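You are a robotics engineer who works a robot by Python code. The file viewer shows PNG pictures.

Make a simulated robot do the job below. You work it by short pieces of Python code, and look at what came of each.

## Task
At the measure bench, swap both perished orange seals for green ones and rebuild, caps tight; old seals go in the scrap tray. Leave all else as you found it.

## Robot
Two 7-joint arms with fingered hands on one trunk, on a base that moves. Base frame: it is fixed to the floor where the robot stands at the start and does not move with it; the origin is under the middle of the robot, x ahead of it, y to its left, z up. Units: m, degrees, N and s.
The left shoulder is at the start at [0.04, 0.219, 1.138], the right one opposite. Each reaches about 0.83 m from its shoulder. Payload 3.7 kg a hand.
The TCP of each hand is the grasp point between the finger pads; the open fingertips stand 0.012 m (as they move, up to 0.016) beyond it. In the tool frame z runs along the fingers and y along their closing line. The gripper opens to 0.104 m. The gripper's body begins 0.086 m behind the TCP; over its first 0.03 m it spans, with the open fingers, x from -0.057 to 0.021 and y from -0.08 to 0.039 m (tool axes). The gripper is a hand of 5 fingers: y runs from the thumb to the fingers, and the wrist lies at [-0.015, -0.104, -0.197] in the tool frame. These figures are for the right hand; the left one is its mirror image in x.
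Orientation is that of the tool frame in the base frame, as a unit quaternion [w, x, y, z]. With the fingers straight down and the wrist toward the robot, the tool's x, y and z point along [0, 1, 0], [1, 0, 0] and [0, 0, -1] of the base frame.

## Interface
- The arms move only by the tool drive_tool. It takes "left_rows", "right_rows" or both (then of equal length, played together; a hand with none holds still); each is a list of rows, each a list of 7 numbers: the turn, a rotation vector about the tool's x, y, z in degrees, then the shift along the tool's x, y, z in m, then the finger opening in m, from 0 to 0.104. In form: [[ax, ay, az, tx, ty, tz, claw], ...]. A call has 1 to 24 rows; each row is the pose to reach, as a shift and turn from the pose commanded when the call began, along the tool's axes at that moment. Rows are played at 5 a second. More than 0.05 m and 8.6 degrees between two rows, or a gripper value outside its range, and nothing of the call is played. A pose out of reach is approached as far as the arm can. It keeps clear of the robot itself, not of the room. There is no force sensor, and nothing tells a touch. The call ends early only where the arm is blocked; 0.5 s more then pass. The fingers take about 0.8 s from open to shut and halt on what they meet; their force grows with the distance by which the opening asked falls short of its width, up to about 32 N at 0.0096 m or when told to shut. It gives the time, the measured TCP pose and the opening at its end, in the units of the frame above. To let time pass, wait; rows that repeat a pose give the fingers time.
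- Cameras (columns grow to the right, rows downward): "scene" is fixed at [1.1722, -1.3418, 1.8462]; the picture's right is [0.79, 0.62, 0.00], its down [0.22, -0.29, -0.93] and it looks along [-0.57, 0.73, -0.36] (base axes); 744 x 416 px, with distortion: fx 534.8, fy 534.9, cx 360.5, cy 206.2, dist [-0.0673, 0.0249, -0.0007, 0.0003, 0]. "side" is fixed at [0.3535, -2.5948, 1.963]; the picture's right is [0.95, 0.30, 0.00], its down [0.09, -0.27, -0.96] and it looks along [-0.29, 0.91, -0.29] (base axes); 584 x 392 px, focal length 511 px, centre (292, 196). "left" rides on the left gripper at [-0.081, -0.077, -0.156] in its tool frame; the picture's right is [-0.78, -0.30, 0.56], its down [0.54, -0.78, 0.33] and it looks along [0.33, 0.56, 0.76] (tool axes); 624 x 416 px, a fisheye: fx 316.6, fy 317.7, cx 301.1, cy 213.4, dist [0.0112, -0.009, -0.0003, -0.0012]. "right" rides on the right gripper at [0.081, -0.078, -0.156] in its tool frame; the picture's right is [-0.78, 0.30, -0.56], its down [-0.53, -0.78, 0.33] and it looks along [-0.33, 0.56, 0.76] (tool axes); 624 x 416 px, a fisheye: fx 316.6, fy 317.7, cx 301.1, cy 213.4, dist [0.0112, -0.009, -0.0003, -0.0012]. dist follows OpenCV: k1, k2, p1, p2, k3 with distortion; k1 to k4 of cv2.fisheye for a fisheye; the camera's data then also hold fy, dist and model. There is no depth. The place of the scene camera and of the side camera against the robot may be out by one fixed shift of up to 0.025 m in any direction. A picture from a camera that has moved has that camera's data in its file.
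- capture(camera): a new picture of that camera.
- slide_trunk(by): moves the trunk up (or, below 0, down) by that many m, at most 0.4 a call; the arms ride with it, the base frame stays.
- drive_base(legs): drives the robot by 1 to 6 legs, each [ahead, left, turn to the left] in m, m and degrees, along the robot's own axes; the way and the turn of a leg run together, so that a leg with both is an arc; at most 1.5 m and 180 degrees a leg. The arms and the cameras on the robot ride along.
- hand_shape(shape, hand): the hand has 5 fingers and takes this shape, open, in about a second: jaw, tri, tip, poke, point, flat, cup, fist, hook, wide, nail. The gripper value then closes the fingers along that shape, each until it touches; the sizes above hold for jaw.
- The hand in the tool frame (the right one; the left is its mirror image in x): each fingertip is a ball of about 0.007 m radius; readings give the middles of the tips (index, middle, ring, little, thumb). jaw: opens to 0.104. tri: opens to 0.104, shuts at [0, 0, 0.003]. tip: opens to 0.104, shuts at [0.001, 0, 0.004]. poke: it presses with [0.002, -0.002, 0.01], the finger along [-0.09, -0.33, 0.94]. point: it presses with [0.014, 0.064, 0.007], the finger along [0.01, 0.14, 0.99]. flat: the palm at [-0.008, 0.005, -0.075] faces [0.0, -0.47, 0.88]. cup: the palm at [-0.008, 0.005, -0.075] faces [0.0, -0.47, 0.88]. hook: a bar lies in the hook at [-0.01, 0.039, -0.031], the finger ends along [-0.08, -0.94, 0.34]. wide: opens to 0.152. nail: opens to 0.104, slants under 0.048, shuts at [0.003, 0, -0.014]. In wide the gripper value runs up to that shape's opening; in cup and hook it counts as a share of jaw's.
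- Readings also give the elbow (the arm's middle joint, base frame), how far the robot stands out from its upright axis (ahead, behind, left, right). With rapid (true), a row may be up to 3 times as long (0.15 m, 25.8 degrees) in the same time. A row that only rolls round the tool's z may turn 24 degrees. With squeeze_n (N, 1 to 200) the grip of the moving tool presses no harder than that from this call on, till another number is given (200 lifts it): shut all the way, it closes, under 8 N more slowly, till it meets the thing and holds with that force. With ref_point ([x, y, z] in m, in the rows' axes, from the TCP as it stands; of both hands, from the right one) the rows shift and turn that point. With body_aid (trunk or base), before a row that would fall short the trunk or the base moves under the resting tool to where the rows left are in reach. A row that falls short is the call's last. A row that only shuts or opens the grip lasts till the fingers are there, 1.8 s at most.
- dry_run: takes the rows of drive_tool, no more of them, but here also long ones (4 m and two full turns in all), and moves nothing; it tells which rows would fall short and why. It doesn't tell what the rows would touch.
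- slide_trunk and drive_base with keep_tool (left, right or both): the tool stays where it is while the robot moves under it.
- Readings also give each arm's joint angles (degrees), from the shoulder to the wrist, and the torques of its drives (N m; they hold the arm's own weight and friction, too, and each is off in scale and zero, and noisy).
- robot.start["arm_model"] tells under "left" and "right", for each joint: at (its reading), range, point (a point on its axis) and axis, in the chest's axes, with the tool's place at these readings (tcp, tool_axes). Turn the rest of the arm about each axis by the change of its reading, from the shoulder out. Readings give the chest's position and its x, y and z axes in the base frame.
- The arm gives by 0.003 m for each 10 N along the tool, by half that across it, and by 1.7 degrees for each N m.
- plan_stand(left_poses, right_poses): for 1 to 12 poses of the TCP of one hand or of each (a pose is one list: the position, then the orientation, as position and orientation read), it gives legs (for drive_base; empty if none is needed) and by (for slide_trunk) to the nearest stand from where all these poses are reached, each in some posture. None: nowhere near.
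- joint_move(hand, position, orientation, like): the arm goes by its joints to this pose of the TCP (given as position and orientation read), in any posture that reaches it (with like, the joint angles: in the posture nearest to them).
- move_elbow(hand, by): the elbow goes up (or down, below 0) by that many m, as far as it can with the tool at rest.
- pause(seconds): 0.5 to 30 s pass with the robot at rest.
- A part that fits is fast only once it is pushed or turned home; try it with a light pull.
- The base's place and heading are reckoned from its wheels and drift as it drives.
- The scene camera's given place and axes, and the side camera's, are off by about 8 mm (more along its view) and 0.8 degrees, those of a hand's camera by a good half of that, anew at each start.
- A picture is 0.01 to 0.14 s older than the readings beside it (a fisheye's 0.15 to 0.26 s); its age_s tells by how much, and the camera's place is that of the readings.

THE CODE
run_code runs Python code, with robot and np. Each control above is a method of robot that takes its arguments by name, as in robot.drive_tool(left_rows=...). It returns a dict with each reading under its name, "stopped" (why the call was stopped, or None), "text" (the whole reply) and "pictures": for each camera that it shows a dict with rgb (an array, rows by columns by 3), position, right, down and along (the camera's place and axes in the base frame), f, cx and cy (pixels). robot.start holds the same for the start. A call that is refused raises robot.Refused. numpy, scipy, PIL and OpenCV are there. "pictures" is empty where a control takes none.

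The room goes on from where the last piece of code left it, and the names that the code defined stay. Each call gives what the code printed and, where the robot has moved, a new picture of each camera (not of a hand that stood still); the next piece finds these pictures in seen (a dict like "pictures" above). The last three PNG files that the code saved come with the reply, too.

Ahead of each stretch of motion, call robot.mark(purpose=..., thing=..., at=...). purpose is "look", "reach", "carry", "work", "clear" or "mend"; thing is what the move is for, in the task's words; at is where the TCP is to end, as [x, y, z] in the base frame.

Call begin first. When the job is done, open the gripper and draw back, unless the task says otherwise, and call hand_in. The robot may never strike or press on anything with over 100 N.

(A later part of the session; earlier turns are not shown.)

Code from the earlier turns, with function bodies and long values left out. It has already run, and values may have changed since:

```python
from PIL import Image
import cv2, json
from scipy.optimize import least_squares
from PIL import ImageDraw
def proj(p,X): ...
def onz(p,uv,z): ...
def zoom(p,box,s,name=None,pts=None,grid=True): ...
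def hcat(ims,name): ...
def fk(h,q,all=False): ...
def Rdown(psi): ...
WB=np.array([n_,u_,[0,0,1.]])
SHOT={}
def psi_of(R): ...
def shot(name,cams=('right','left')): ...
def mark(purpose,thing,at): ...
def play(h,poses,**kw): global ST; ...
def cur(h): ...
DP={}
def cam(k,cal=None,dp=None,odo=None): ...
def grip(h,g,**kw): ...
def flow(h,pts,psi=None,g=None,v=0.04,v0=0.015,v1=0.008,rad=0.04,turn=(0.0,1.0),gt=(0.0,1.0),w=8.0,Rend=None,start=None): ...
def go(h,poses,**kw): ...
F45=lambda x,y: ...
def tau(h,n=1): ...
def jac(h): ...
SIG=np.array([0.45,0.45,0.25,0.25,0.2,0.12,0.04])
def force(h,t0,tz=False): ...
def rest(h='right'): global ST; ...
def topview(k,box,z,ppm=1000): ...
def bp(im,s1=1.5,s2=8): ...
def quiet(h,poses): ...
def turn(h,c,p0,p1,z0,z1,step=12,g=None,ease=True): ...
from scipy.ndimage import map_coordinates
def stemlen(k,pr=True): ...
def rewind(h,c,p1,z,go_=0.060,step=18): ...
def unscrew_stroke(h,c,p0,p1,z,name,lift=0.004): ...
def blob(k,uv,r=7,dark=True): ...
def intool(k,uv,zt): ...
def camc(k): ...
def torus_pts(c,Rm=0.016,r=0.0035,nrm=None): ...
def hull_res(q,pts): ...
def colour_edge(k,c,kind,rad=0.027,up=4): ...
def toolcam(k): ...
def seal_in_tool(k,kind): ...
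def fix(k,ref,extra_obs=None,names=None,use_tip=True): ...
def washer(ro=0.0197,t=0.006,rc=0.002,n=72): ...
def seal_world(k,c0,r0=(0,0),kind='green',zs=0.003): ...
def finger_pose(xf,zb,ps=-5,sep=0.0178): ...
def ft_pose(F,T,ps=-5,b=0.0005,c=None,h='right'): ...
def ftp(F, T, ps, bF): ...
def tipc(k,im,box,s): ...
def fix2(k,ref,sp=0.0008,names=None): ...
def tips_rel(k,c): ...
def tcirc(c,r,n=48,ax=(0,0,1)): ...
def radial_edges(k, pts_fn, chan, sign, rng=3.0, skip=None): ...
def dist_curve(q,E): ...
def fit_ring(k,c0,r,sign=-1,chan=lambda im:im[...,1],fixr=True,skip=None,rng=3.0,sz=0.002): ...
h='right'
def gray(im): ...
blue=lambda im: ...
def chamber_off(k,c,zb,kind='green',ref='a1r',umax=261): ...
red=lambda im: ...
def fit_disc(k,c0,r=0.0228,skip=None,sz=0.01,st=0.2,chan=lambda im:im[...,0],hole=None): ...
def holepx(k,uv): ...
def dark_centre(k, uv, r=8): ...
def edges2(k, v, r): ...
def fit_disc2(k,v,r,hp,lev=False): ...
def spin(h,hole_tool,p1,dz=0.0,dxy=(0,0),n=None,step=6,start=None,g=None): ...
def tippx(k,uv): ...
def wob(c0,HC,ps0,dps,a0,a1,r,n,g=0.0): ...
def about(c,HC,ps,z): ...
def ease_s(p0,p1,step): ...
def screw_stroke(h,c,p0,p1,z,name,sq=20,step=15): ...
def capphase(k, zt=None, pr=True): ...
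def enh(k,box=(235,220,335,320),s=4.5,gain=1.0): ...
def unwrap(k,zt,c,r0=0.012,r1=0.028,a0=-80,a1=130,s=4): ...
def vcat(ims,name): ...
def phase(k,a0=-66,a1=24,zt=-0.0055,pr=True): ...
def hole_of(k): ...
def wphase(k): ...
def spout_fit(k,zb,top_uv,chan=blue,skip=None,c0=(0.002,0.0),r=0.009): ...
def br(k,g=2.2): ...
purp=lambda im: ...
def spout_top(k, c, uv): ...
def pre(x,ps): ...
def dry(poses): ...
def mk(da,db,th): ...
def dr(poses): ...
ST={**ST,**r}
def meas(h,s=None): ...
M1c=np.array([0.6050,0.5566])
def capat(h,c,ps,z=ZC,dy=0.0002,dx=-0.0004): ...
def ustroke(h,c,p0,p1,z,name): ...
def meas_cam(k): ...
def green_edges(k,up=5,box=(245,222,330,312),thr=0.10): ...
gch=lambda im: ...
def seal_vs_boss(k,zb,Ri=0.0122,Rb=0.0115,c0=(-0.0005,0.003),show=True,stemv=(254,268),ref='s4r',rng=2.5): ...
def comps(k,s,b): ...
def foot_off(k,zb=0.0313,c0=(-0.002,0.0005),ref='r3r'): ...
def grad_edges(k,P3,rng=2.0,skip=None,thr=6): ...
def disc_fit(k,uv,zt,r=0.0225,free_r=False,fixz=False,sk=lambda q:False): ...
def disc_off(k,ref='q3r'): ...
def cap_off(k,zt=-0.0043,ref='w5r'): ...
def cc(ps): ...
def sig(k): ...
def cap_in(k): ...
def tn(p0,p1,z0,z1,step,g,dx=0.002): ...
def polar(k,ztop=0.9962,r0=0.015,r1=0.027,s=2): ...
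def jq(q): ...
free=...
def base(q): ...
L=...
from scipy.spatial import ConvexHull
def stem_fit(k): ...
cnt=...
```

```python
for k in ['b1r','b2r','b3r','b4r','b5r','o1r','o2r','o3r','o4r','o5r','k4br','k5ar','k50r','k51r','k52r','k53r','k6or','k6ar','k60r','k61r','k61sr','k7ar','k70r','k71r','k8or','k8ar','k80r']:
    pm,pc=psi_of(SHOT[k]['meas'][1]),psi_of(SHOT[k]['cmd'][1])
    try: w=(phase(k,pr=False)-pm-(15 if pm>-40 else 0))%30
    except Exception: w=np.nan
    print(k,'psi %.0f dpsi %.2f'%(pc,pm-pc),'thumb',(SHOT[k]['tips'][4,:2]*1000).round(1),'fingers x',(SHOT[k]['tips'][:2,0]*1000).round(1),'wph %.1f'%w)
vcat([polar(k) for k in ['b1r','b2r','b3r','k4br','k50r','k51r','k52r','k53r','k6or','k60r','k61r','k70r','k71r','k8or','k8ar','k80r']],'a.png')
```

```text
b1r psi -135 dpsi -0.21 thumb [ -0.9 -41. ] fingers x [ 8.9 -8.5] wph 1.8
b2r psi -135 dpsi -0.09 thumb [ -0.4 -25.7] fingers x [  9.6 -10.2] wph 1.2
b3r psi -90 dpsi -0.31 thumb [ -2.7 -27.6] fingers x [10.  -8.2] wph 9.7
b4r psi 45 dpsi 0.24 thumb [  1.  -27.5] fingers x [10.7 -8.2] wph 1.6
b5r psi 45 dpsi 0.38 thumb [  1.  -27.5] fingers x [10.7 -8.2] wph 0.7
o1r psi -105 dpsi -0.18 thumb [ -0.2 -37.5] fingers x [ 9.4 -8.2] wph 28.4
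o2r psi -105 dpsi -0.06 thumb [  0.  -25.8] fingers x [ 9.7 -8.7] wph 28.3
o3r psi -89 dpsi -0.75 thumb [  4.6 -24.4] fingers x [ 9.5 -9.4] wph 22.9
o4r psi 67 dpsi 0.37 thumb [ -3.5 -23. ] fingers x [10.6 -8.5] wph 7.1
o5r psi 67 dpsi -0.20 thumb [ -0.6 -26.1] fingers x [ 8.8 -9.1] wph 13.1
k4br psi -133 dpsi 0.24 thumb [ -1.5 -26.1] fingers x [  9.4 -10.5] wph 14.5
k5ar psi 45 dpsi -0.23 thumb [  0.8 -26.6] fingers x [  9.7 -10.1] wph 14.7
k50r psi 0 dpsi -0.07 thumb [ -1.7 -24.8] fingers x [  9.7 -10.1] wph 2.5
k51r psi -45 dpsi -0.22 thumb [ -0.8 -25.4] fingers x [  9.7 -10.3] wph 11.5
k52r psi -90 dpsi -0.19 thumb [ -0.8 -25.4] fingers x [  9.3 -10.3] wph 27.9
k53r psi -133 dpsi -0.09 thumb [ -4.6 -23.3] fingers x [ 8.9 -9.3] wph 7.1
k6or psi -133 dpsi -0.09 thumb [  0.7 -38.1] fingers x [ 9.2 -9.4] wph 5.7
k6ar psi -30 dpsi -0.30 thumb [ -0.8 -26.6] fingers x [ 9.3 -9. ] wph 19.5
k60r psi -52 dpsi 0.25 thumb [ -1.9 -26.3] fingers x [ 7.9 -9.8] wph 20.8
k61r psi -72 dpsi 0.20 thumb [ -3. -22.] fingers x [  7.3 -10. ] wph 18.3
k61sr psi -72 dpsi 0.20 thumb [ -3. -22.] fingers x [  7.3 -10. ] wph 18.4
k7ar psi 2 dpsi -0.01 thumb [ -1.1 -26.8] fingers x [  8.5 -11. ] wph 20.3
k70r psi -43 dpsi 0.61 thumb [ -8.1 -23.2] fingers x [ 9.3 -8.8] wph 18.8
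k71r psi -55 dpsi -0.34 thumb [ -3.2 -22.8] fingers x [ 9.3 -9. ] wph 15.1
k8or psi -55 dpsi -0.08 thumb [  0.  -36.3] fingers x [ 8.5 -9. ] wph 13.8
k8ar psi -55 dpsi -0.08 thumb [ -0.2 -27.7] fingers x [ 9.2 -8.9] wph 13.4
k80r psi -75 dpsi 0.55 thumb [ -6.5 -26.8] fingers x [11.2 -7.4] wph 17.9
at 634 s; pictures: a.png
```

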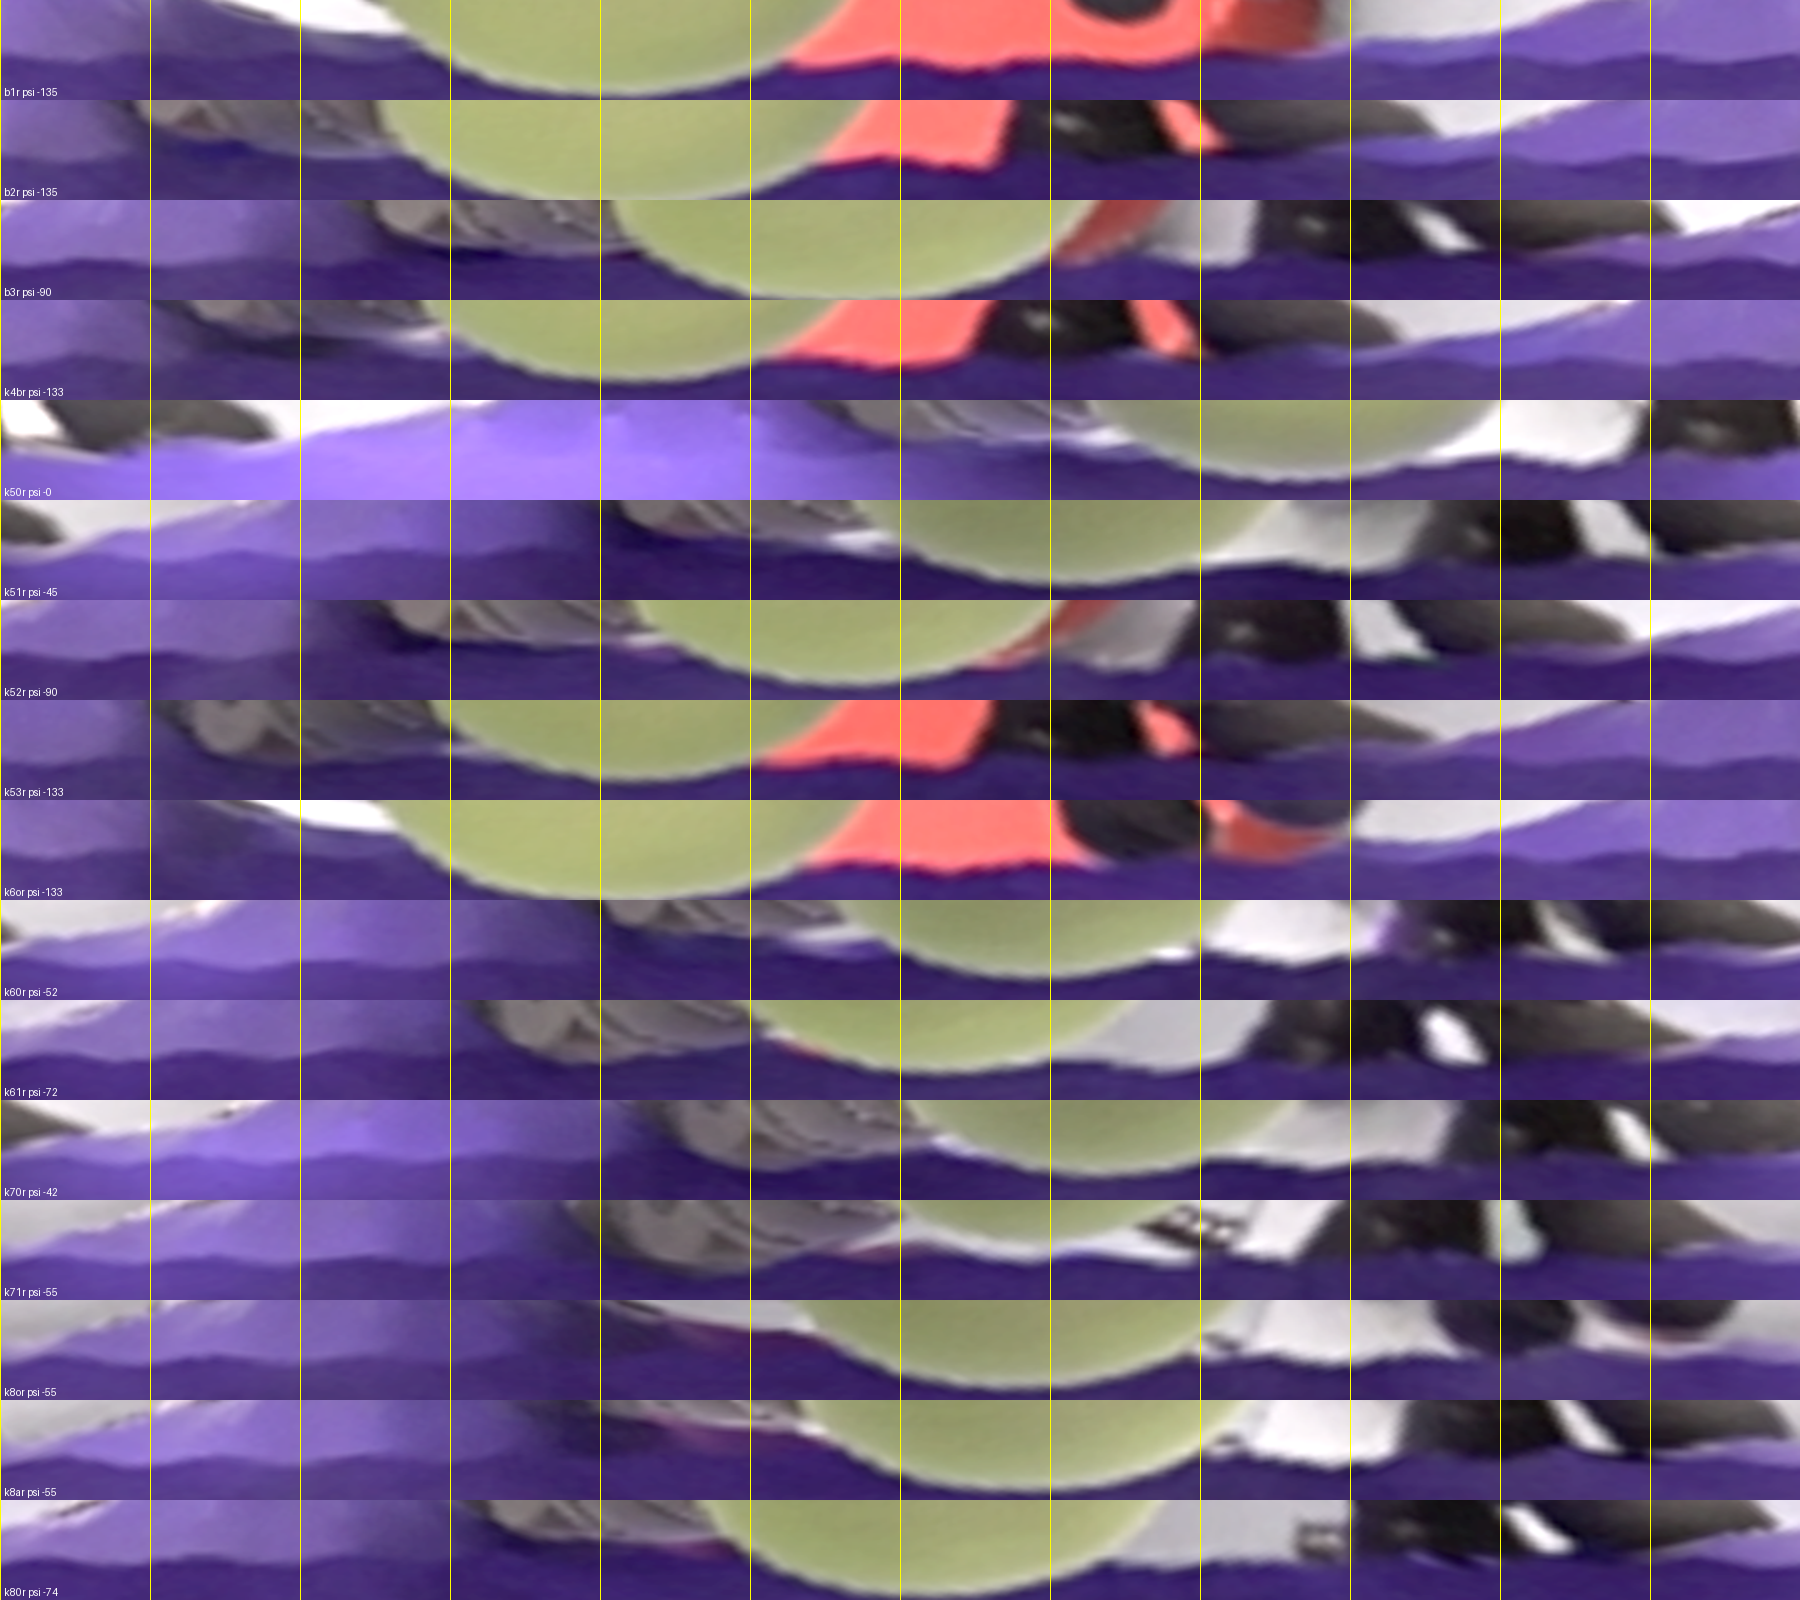

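```python
mark('work','screw the cap of measure 1 tight',[0.605,0.5566,0.990])
z=0.9905; x,R,g=cur(h); x0=x.copy()
p=[]
for t in ease_s(-83,-15,14):
    ps=-83+68*t; tgt=capat(h,M1c,ps,z,dx=0.0012); off=(x0-capat(h,M1c,-83,z,dx=0.0012))*(1-t); p.append((tgt+off,Rdown(ps),0.060))
go(h,p); shot('z4o',[h]); print(cap_in('z4or'))
def wp(k):
    pm=psi_of(SHOT[k]['meas'][1]); w=(phase(k,pr=False)-pm-(15 if pm>-35 else 0))%30
    print(k,'psi %.1f wph %.1f'%(pm,w),'thumb',(SHOT[k]['tips'][4,:2]*1000).round(1),'cap in tool',(cap_in(k)[1]*1000).round(1)); return w
wp('z4or')
```

```text
right t 636.2 stopped None meas [0.6034 0.5561 0.9907] psi -15.3 d(mm) [-1.7 -0.1  0.5] dR [-0.32  0.35 -0.27] gap 0.0589
  q [113.4, 14.8, -110.0, 93.1, -102.8, 88.0, -69.8] tau [12.88, 1.3, 3.89, -1.78, -1.0, 0.42, 0.04] chest z 1.1328
(array([295.3   , 265.2923]), array([ 0.0006,  0.0001, -0.0055]))
z4or psi -15.3 wph 19.0 thumb [ -0.1 -38.2] cap in tool [ 0.6  0.1 -5.5]
at 636 s; pictures: scene, right, side
```

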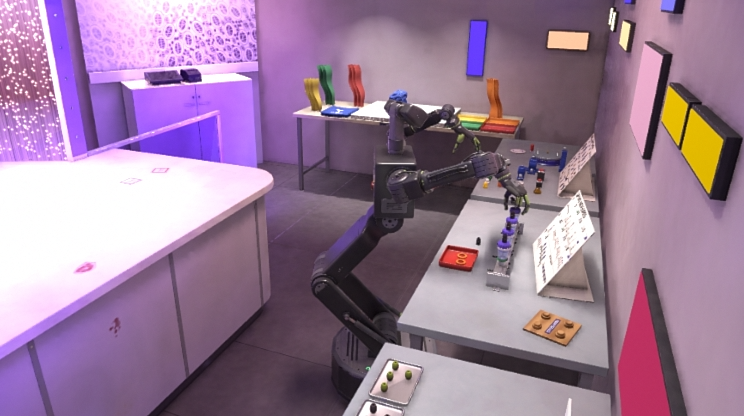

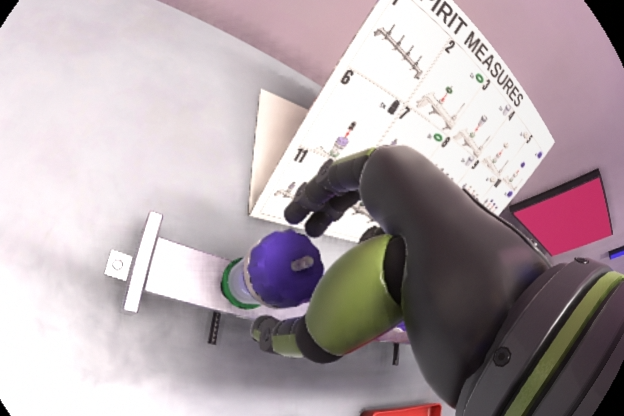

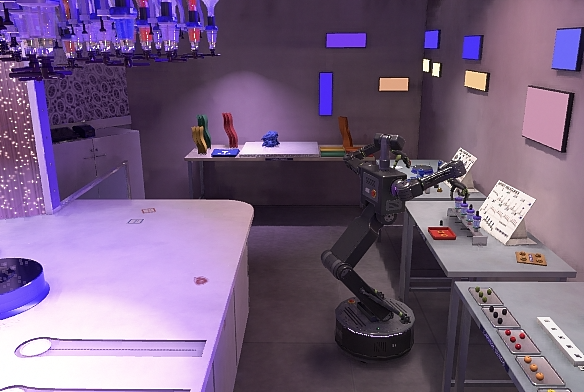

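```python
def Mz():
    q=ST['right_joint angles']; J=jq(q); A=-J.T/SIG[:,None]; b=(tau(h)-base(q))/SIG
    w=np.linalg.lstsq(np.r_[A,np.diag([0,0,0,10,10,0])],np.r_[b,np.zeros(6)],rcond=None)[0]; print('   F',w[:3].round(1),'Mz %.2f'%w[5])
grip(h,0.0,squeeze_n=18); shot('z4a',[h]); wp('z4ar'); Mz()
go(h,tn(-15,-42,z,z-0.0003,9,0.0,dx=0.0012)); shot('z4b',[h]); wp('z4br'); Mz()
vcat([polar(k) for k in ['z3cr','z4or','z4ar','z4br']],'a.png')
```

```text
right t 637.9 stopped None meas [0.6039 0.5581 0.9927] psi -15.1 d(mm) [-1.2  1.9  2.5] dR [ 0.05 -0.1  -0.11] gap 0.0331
  q [113.6, 14.8, -109.8, 93.2, -103.0, 87.8, -69.7] tau [11.46, 3.01, 2.15, -0.87, 0.08, 1.24, -0.15] chest z 1.1332
  tips [[0.0092, 0.0209, 0.0029], [-0.009, 0.0253, 0.0029], [0.0016, -0.0217, 0.0022]]
z4ar psi -15.1 wph 8.1 thumb [  1.6 -21.7] cap in tool [-3.1  1.9 -3.5]
   F [3.4 5.2 1.4] Mz 0.01
right t 639.4 stopped None meas [0.6068 0.557  0.9917] psi -41.6 d(mm) [2.2 0.4 1.8] dR [-0.05 -0.25  0.38] gap 0.0285
  q [111.6, 6.7, -109.9, 80.1, -94.9, 100.6, -52.4] tau [9.83, 1.87, 1.69, -0.35, 1.29, 1.44, -0.21] chest z 1.1332
z4br psi -41.6 wph 6.4 thumb [ -1.6 -24.7] cap in tool [-1.9 -0.8 -4.5]
   F [7.  4.4 4.4] Mz 0.18
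at 640 s; pictures: scene, right, side, a.png
```

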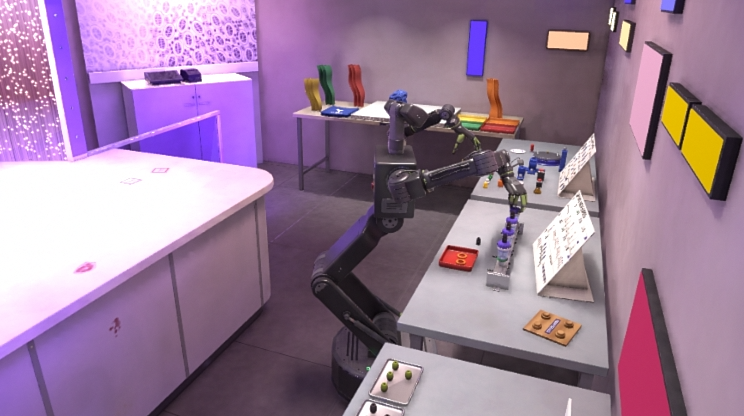

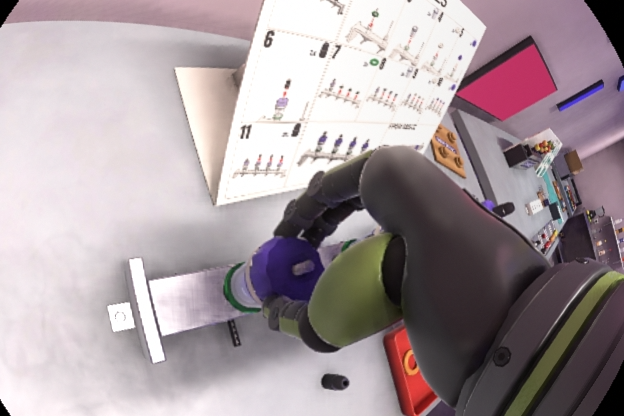

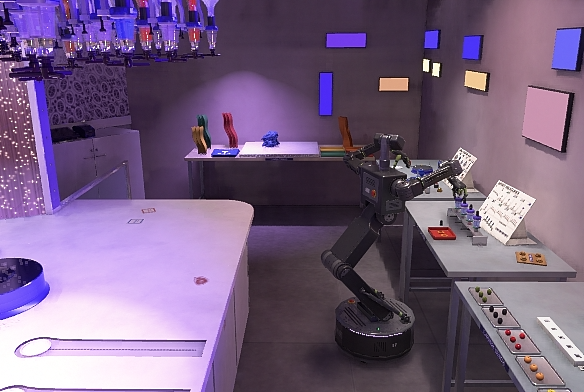

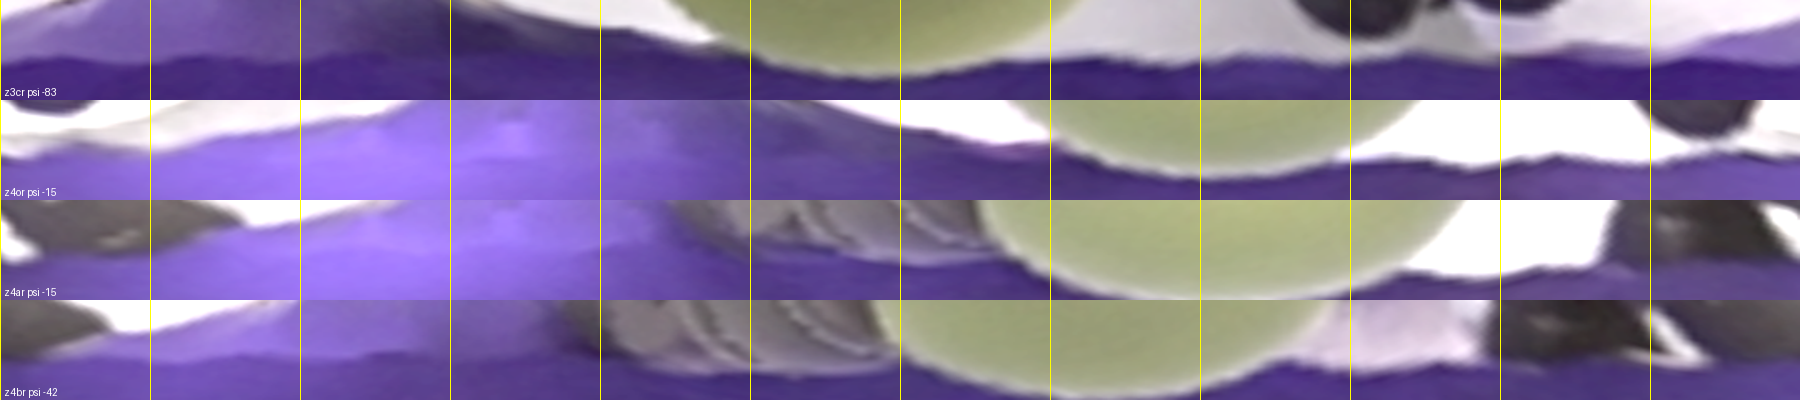

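```python
x,R,g=cur(h); play(h,[(x,R,0.044),(x,R,0.060),(x,R,0.060)]); shot('z4c',[h]); wp('z4cr'); Mz(); print(stem_fit('z4cr'))
vcat([polar(k) for k in ['z3cr','z4or','z4ar','z4br','z4cr']],'a.png')
hcat([zoom(br(k,1.3),(225,220,340,320),4.2) for k in ['z4or','z4ar','z4br','z4cr']],'b.png')
```

```text
right t 642.0 stopped None meas [0.605  0.5537 0.9901] psi -41.9 d(mm) [ 0.4 -2.9  0.2] dR [-0.17  0.19  0.06] gap 0.058
  q [111.3, 6.7, -110.0, 80.1, -94.5, 100.8, -52.2] tau [13.55, 2.04, 3.32, -1.6, -0.94, 0.51, 0.04] chest z 1.1347
z4cr psi -41.9 wph 20.2 thumb [  0.2 -37.2] cap in tool [ 0.4  0.6 -6.1]
   F [ 1.2 -0.3 -0.8] Mz -0.00
(array([ 0.0006, -0.0001,  0.0123,  0.0031]), np.float64(0.22075732909301848))
at 642 s; pictures: scene, right, side, a.png, b.png
```

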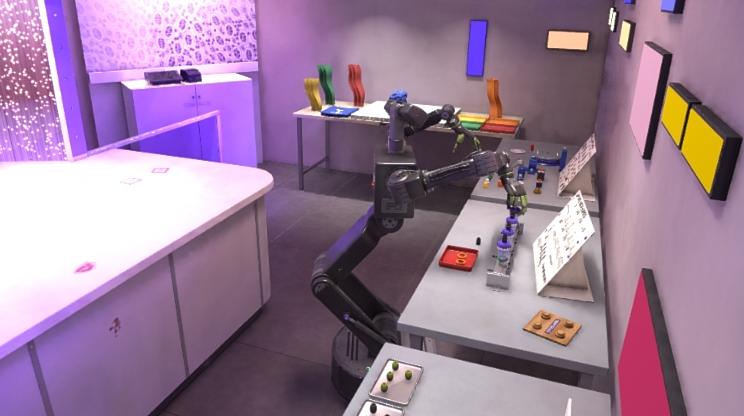

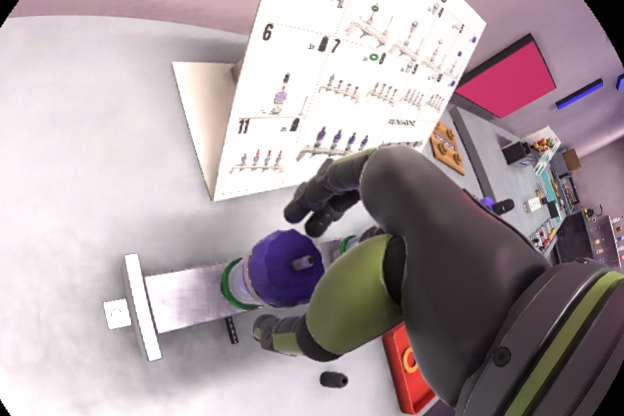

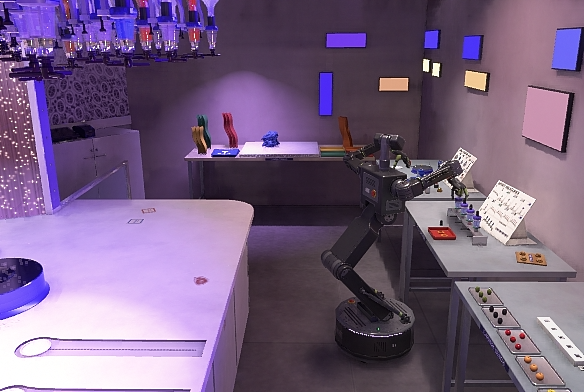

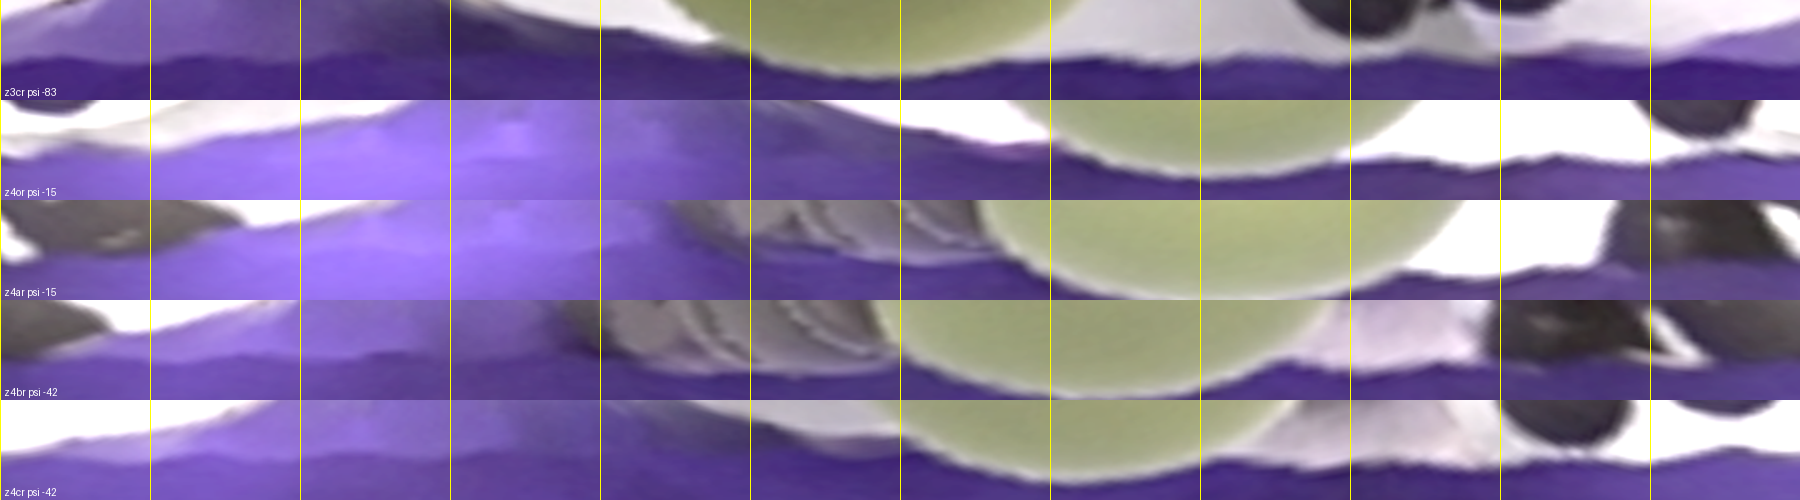

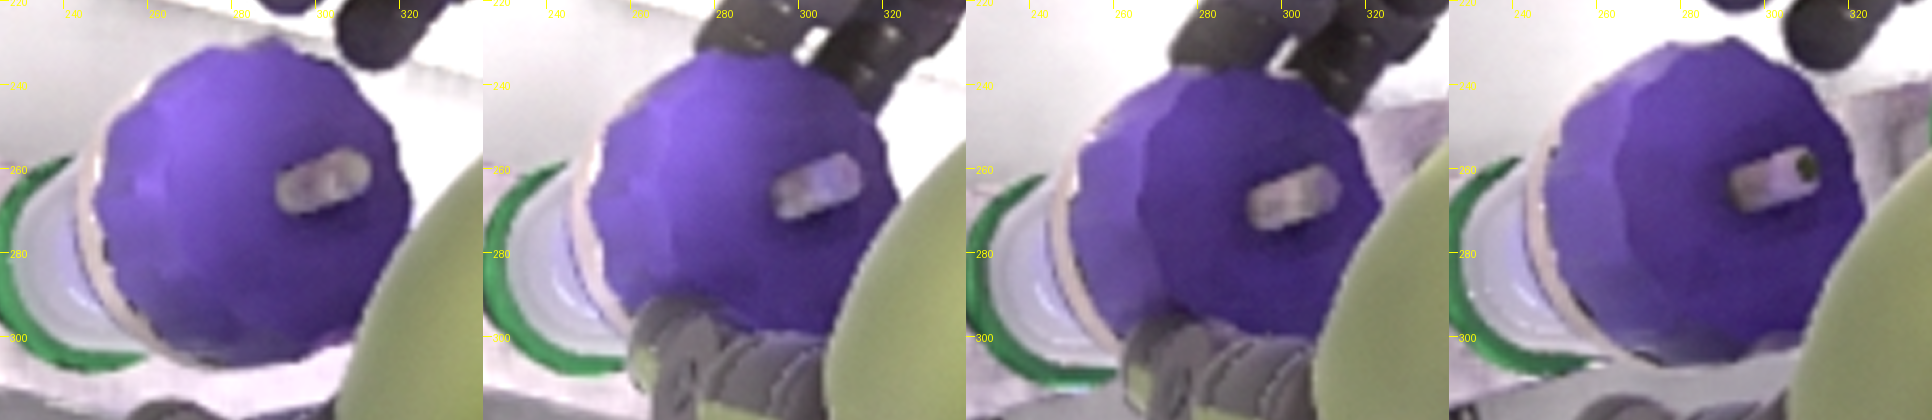

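```python
x,R,g=cur(h); play(h,[(x+[0,0,0.0005],R,0.052)]); grip(h,0.0,squeeze_n=9); shot('z5a',[h]); wp('z5ar'); Mz()
go(h,spin(h,(0.0003,0.0003),-57,n=4)); shot('z5b',[h]); wp('z5br'); Mz()
vcat([polar(k) for k in ['z4cr','z5ar','z5br']],'a.png')
hcat([zoom(br(k,1.3),(225,220,340,320),5) for k in ['z4cr','z5ar','z5br']],'b.png')
```

```text
right t 643.5 stopped None meas [0.6033 0.5555 0.9897] psi -41.9 d(mm) [-1.4 -1.1 -0.7] dR [-0.17  0.19  0.06] gap 0.0521
  q [111.4, 6.5, -109.9, 80.1, -94.3, 101.0, -52.1] tau [13.67, 1.56, 3.37, -1.46, -0.9, 0.57, 0.06] chest z 1.1347
right t 644.6 stopped None meas [0.6036 0.5553 0.9894] psi -42.0 d(mm) [-1.  -1.3 -1. ] dR [-0.2   0.3  -0.04] gap 0.0405
  q [111.4, 6.5, -109.9, 80.1, -94.4, 101.0, -52.1] tau [13.34, 1.89, 3.58, -1.38, -0.84, 0.29, 0.04] chest z 1.1347
  tips [[0.0082, 0.0286, 0.0034], [-0.0093, 0.0267, 0.004], [0.0, -0.0275, 0.0033]]
z5ar psi -42.0 wph 18.0 thumb [  0.  -27.5] cap in tool [ 1.2  1.2 -6.8]
   F [ 1.6 -1.2 -0.4] Mz -0.01
right t 645.9 stopped None meas [0.6018 0.5549 0.9917] psi -56.8 d(mm) [-2.9 -1.7  1.3] dR [-0.24  0.08  0.23] gap 0.0397
  q [109.8, 2.4, -110.0, 71.5, -89.6, 107.3, -43.2] tau [13.73, 1.14, 3.47, -1.77, -0.42, 0.44, 0.16] chest z 1.1347
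z5br psi -56.8 wph 18.4 thumb [ -1.2 -25.6] cap in tool [-1.   1.6 -4.5]
   F [ 2.1 -2.1 -0.6] Mz 0.23
at 646 s; pictures: scene, right, side, a.png, b.png
```

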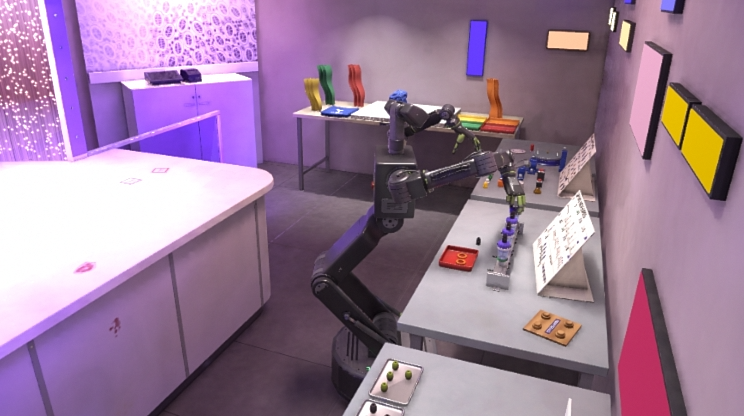

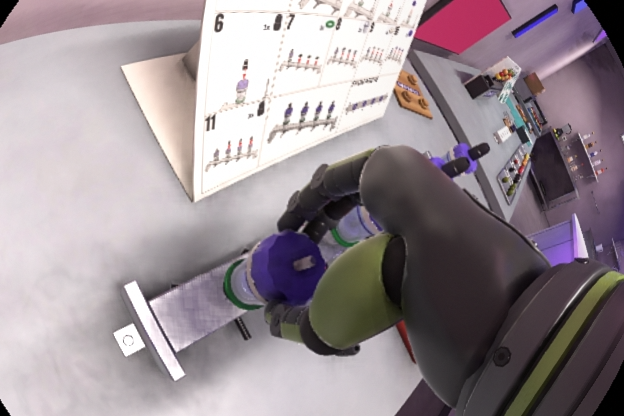

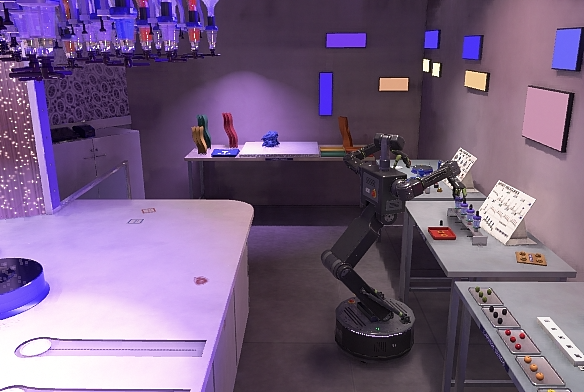

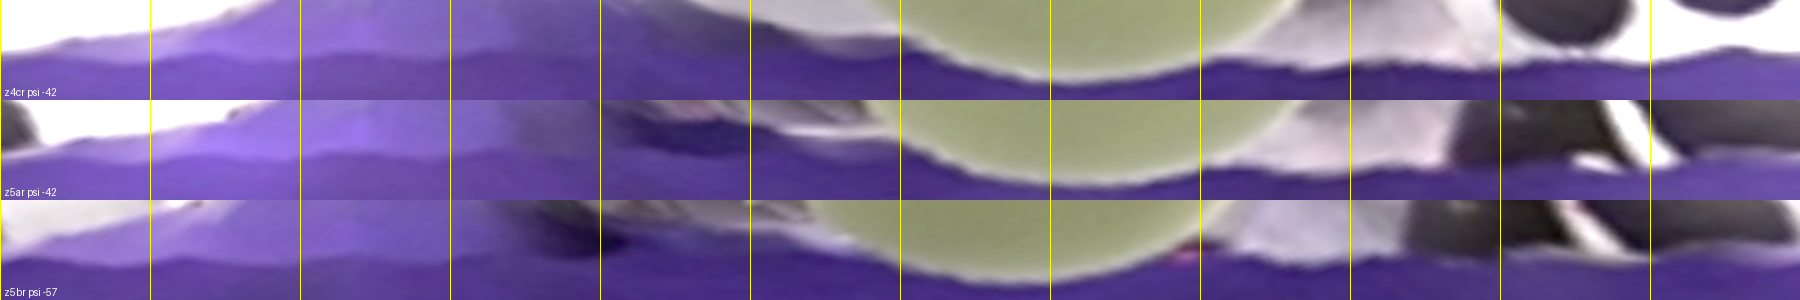

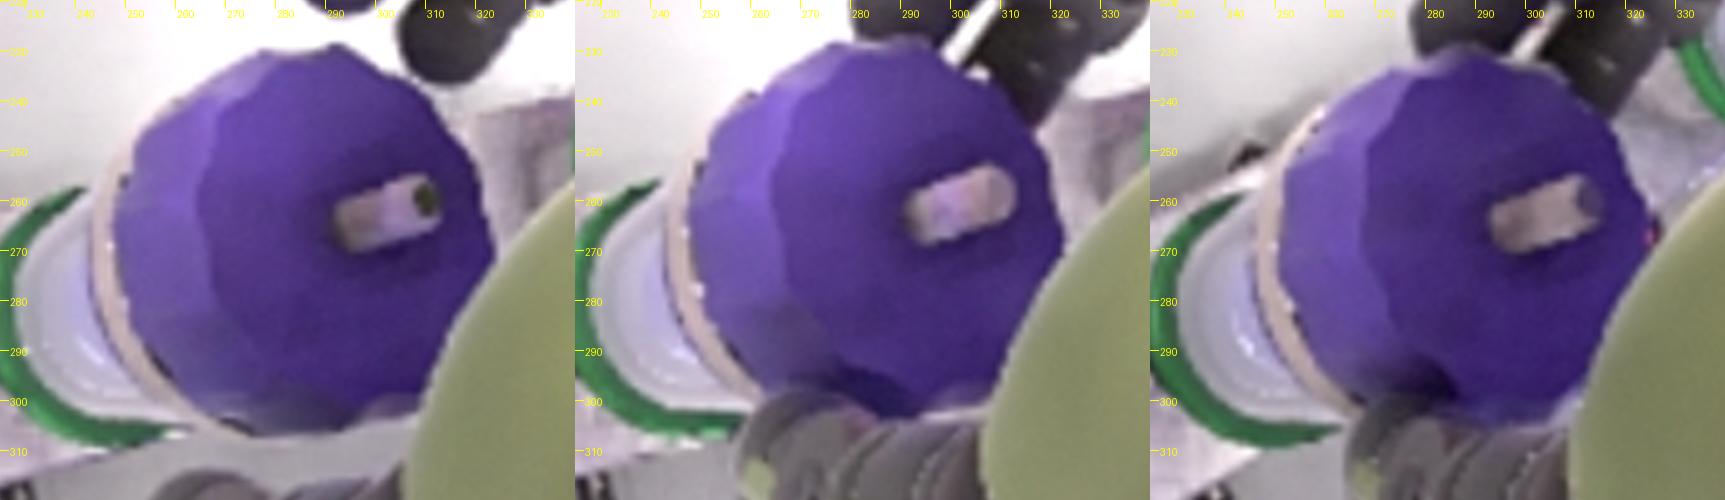

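```python
mark('clear','cap of measure 1',[0.605,0.5566,0.991])
x,R,g=cur(h); play(h,[(x,R,0.060)]); shot('z5c',[h]); wp('z5cr')
for k in ['n1r','n2r','n3r','n4r','n5r','n6r','m1r','m2r','m3r','m4r','m5r','m6r','m7r','m8r','m9r','m10r','m11r','m12r','m13r']: print(k,SHOT[k]['cmd'][0],cam(k)['tool'][0],round(psi_of(SHOT[k]['cmd'][1])),(SHOT[k]['tips'][[0,1,4],:2]*1000).round(1).tolist())
hcat([zoom(br(k,1.8),(245,220,345,320),3.1) for k in ['n1r','n2r','n3r','n4r','n5r','n6r']],'a.png')
hcat([zoom(br(k,1.8),(245,220,345,320),2.7) for k in ['m1r','m2r','m3r','m4r','m7r','m9r','m13r']],'b.png')
zoom(br('z4cr',1.2),(310,360,360,400),14,'c.png')
```

```text
right t 647.4 stopped None meas [0.603  0.5569 0.9901] psi -57.0 d(mm) [-1.6  0.3 -0.3] dR [-0.36  0.07 -0.03] gap 0.0594
  q [109.7, 2.3, -110.0, 71.0, -89.5, 107.4, -43.1] tau [13.9, 2.52, 3.06, -1.58, -0.81, 0.6, 0.04] chest z 1.1347
z5cr psi -57.0 wph 19.9 thumb [ -0.7 -38.1] cap in tool [ 1.6  1.8 -6.1]
n1r [0.6083 0.5223 1.085 ] [0.6083 0.5219 1.0853] -55 [[9.2, 27.8], [-8.6, 27.6], [-0.6, -28.8]]
n2r [0.6051 0.5583 1.0159] [0.6048 0.559  1.0152] -55 [[9.2, 27.8], [-8.6, 27.6], [-0.6, -28.8]]
n3r [0.6046 0.5572 1.0159] [0.6051 0.5565 1.0147] -55 [[7.3, 11.8], [-8.8, 13.2], [0.9, -12.6]]
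n4r [0.6046 0.5572 1.0199] [0.6043 0.5567 1.0198] -55 [[8.6, 11.3], [-8.0, 13.0], [-0.8, -12.7]]
n5r [0.4744 0.4614 0.8676] [0.4729 0.4578 0.8684] -55 [[9.4, 11.9], [-8.8, 12.2], [0.3, -12.8]]
n6r [0.4744 0.4614 0.8656] [0.4728 0.4575 0.8652] -55 [[8.5, 26.6], [-9.2, 27.8], [0.3, -27.9]]
m1r [0.4728 0.4223 0.8697] [0.4738 0.4206 0.8704] -20 [[8.3, 27.6], [-8.3, 27.2], [-0.1, -28.3]]
m2r [0.4728 0.4223 0.8697] [0.4736 0.4204 0.8697] -20 [[8.6, 11.6], [-8.1, 11.2], [0.7, -12.6]]
m3r [0.5976 0.3167 1.0327] [0.5986 0.315  1.033 ] -20 [[9.7, 13.0], [-8.3, 10.2], [1.4, -13.4]]
m4r [0.5965 0.3147 1.0305] [0.5967 0.3137 1.0311] -20 [[9.0, 11.9], [-8.3, 10.2], [1.4, -13.4]]
m5r [0.5976 0.3145 1.026 ] [0.5967 0.3117 1.0271] -10 [[11.2, 15.2], [-10.9, -0.4], [1.8, -7.6]]
m6r [0.5938 0.314  1.0242] [0.5931 0.3126 1.0247] -10 [[9.8, 15.8], [-10.9, -0.4], [2.5, -8.3]]
m7r [0.5938 0.314  1.0132] [0.5923 0.3129 1.0182] -10 [[9.8, 15.8], [-10.9, -0.4], [2.0, -9.3]]
m8r [0.5933 0.314  1.0062] [0.592  0.3137 1.0153] -10 [[11.8, 15.1], [-10.0, 0.1], [2.3, -8.4]]
m9r [0.593  0.314  1.0012] [0.5916 0.3141 1.0148] -10 [[11.0, 15.9], [-9.5, -1.2], [0.7, -7.2]]
m10r [0.5935 0.314  1.0191] [0.5909 0.3151 1.0174] -10 [[11.0, 15.9], [-10.6, -2.6], [0.7, -7.2]]
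m11r [0.592  0.3158 1.015 ] [0.5906 0.3148 1.0158] -10 [[9.6, 17.1], [-8.9, -2.3], [1.0, -7.0]]
m12r [0.592  0.3158 1.015 ] [0.5914 0.3131 1.0158] -10 [[9.2, 27.8], [-8.6, 27.6], [-0.6, -28.8]]
m13r [0.605 0.345 1.085] [0.6051 0.3444 1.0862] -74 [[9.2, 27.8], [-8.6, 27.6], [-0.6, -28.8]]
at 647 s; pictures: scene, right, side, a.png, b.png, c.png
```

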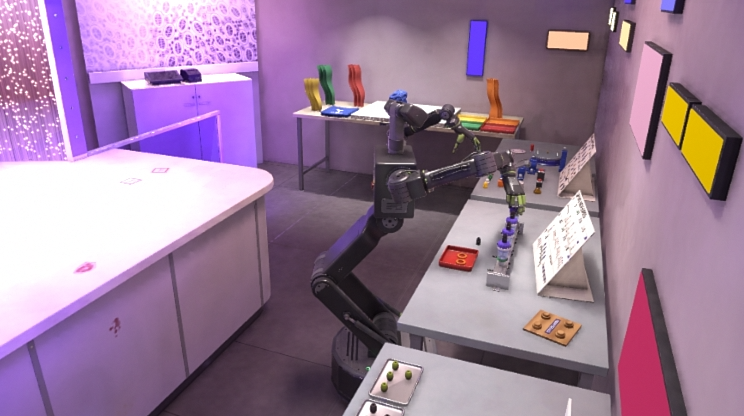

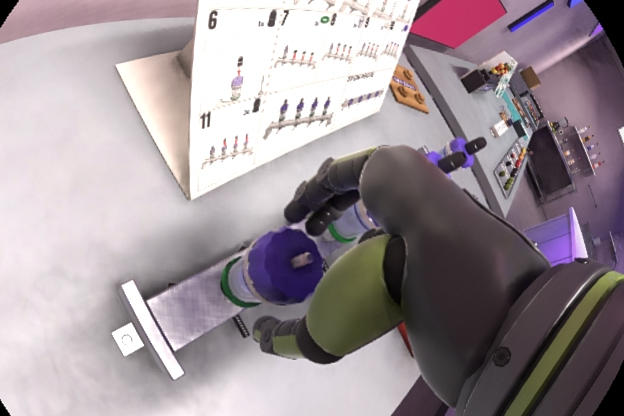

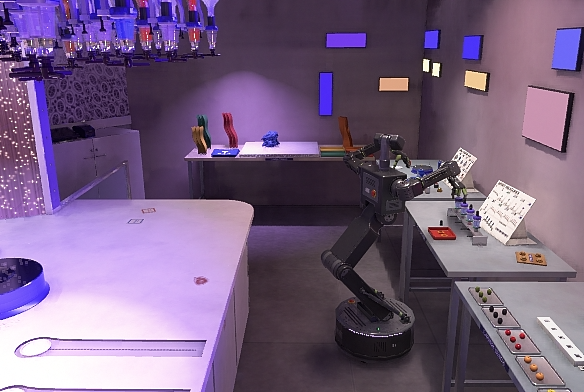

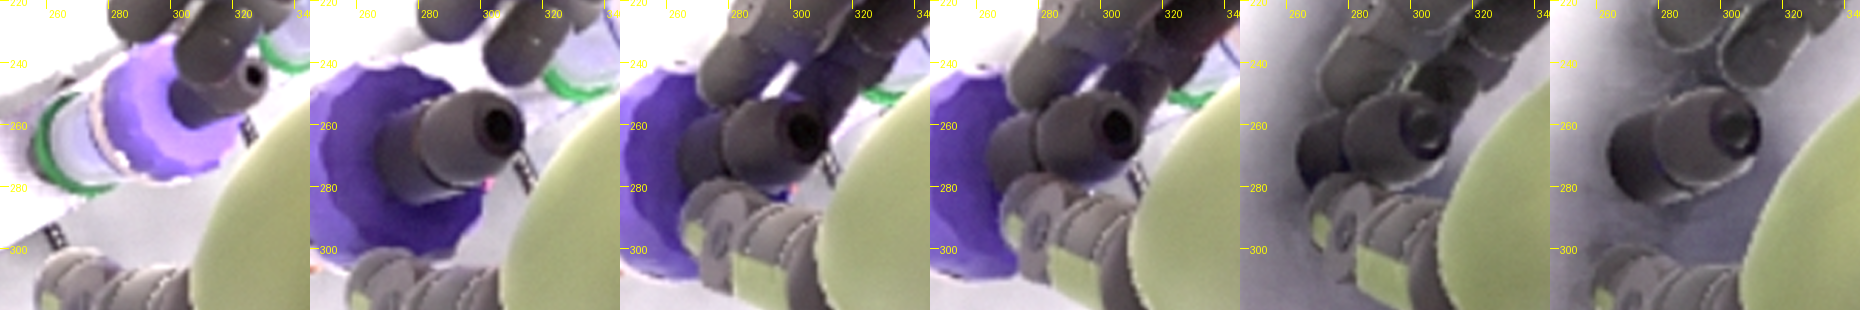

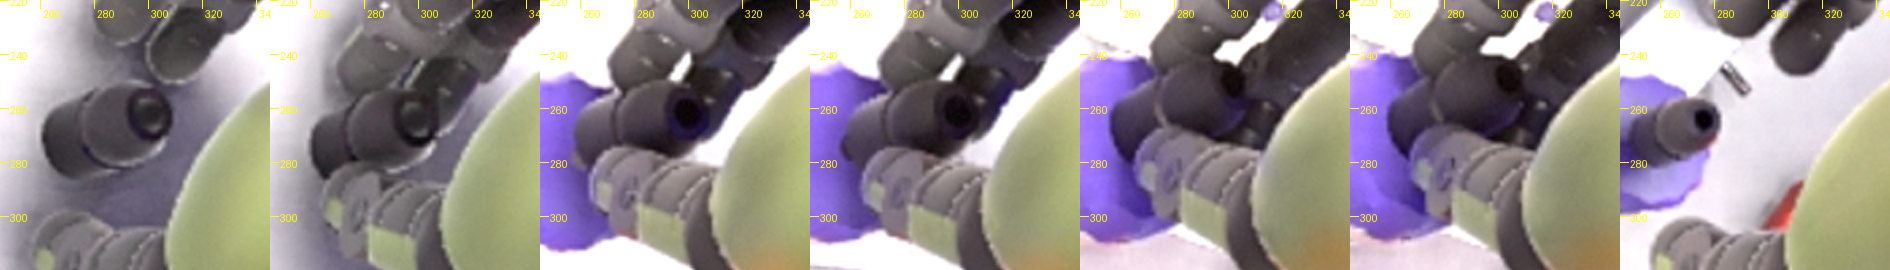

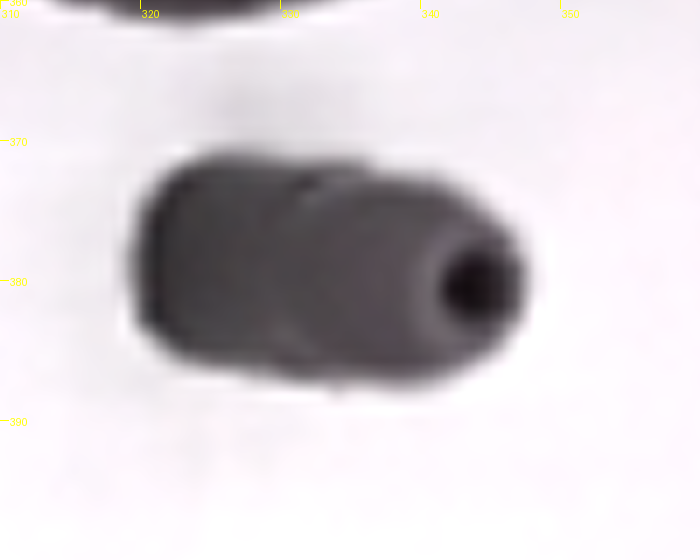

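```python
q=blob('n6r',(304.5,260.5),r=6); P6=onz(cam('n6r'),q,0.8822); print(q,P6)
print(onz(cam('z4cr'),np.array([344.3,380.4]),0.8822))
for k,uv,zt in [('n3r',(304,262),-0.0131),('n4r',(305,261.5),-0.0131),('m1r',(300,263),-0.0118),('m2r',(298,262),-0.0125)]:
    q=blob(k,uv,r=6); print(k,q,intool(k,q,zt)*1000)
x,R,g=cur(h); Rn=Rdown(-55); tg=np.r_[P6[:2]+0.0004*Rn[:2,0]+[0.0010,0.0026],0.8695]; print(tg)
mark('reach','spout of measure 1',[P6[0],P6[1],0.870])
p=flow(h,[[x[0],x[1],1.055],[0.51,0.535,1.045],[tg[0],tg[1],0.96],tg],psi=-55,g=0.042,rad=0.03,v=0.04,v1=0.005,gt=(0.25,0.7))
for q in p: print(q[0],end=' ')
print(len(p),quiet(h,p))
```

```text
[304.6515 261.0456] [0.474  0.4591 0.8822]
[0.4766 0.4582 0.8822]
n3r [304.1292 262.5039] [ -0.2627   0.5342 -13.1   ]
n4r [305.212  261.0989] [ -0.6246   1.6508 -13.1   ]
m1r [298.6347 263.0745] [  2.1919  -0.8796 -11.8   ]
m2r [298.7403 264.2416] [  2.2473  -1.832  -12.5   ]
[0.4753 0.4619 0.8695]
[0.6047 0.5567 1.0092] [0.6035 0.5564 1.0357] [0.5777 0.5505 1.0521] [0.5395 0.5418 1.0481] [0.5077 0.5258 1.0339] [0.4942 0.5016 1.0062] [0.4835 0.4791 0.9799] [0.4768 0.465  0.953 ] [0.4753 0.4619 0.9269] [0.4753 0.4619 0.9053] [0.4753 0.4619 0.8885] [0.4753 0.4619 0.8766] [0.4753 0.4619 0.8695] 13 True
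at 647 s; pictures: scene, side
```

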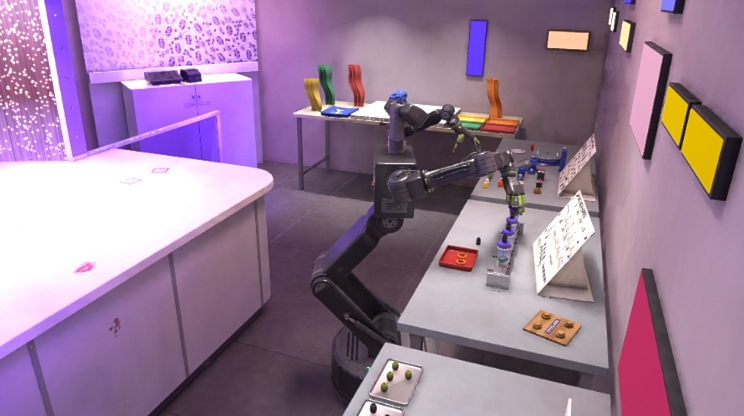

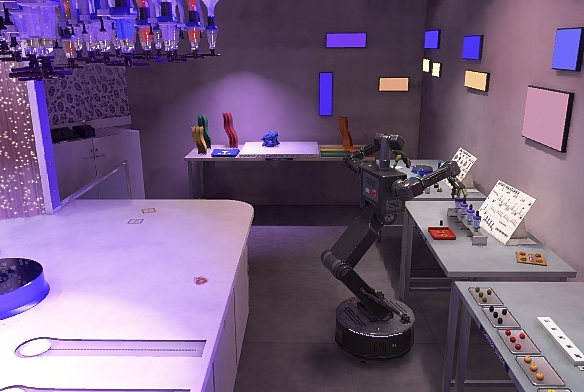

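```python
go(h,p); rest(); shot('sp1',[h]); DP['sp1r']=np.zeros(6)
q=blob('sp1r',(303,262),r=8); c=intool('sp1r',q,meas(h)[0][2]-0.8822); print(q,c*1000)
hcat([zoom(br(k,1.8),(245,220,345,320),6) for k in ['n2r','n6r','sp1r']],'a.png')
```

```text
right t 650.5 stopped None meas [0.4726 0.4611 0.868 ] psi -55.0 d(mm) [-2.7 -0.8 -1.5] dR [-0.16  0.32  0.02] gap 0.0424
  q [108.1, 11.2, -121.6, 114.7, -89.7, 94.2, -8.5] tau [11.69, 0.61, 3.01, -0.31, -0.12, 0.74, 0.05] chest z 1.1347
right t 651.0 stopped None meas [0.4722 0.4613 0.8684] psi -55.0 d(mm) [-3.1 -0.7 -1.1] dR [-0.03  0.23  0.02] gap 0.0424
  q [108.1, 11.2, -121.6, 114.7, -89.7, 94.1, -8.5] tau [11.46, 1.49, 2.92, -0.58, -0.21, 0.79, 0.02] chest z 1.1347
[303.1812 260.8325] [  1.0029   0.7393 -13.8   ]
at 651 s; pictures: scene, right, side, a.png
```

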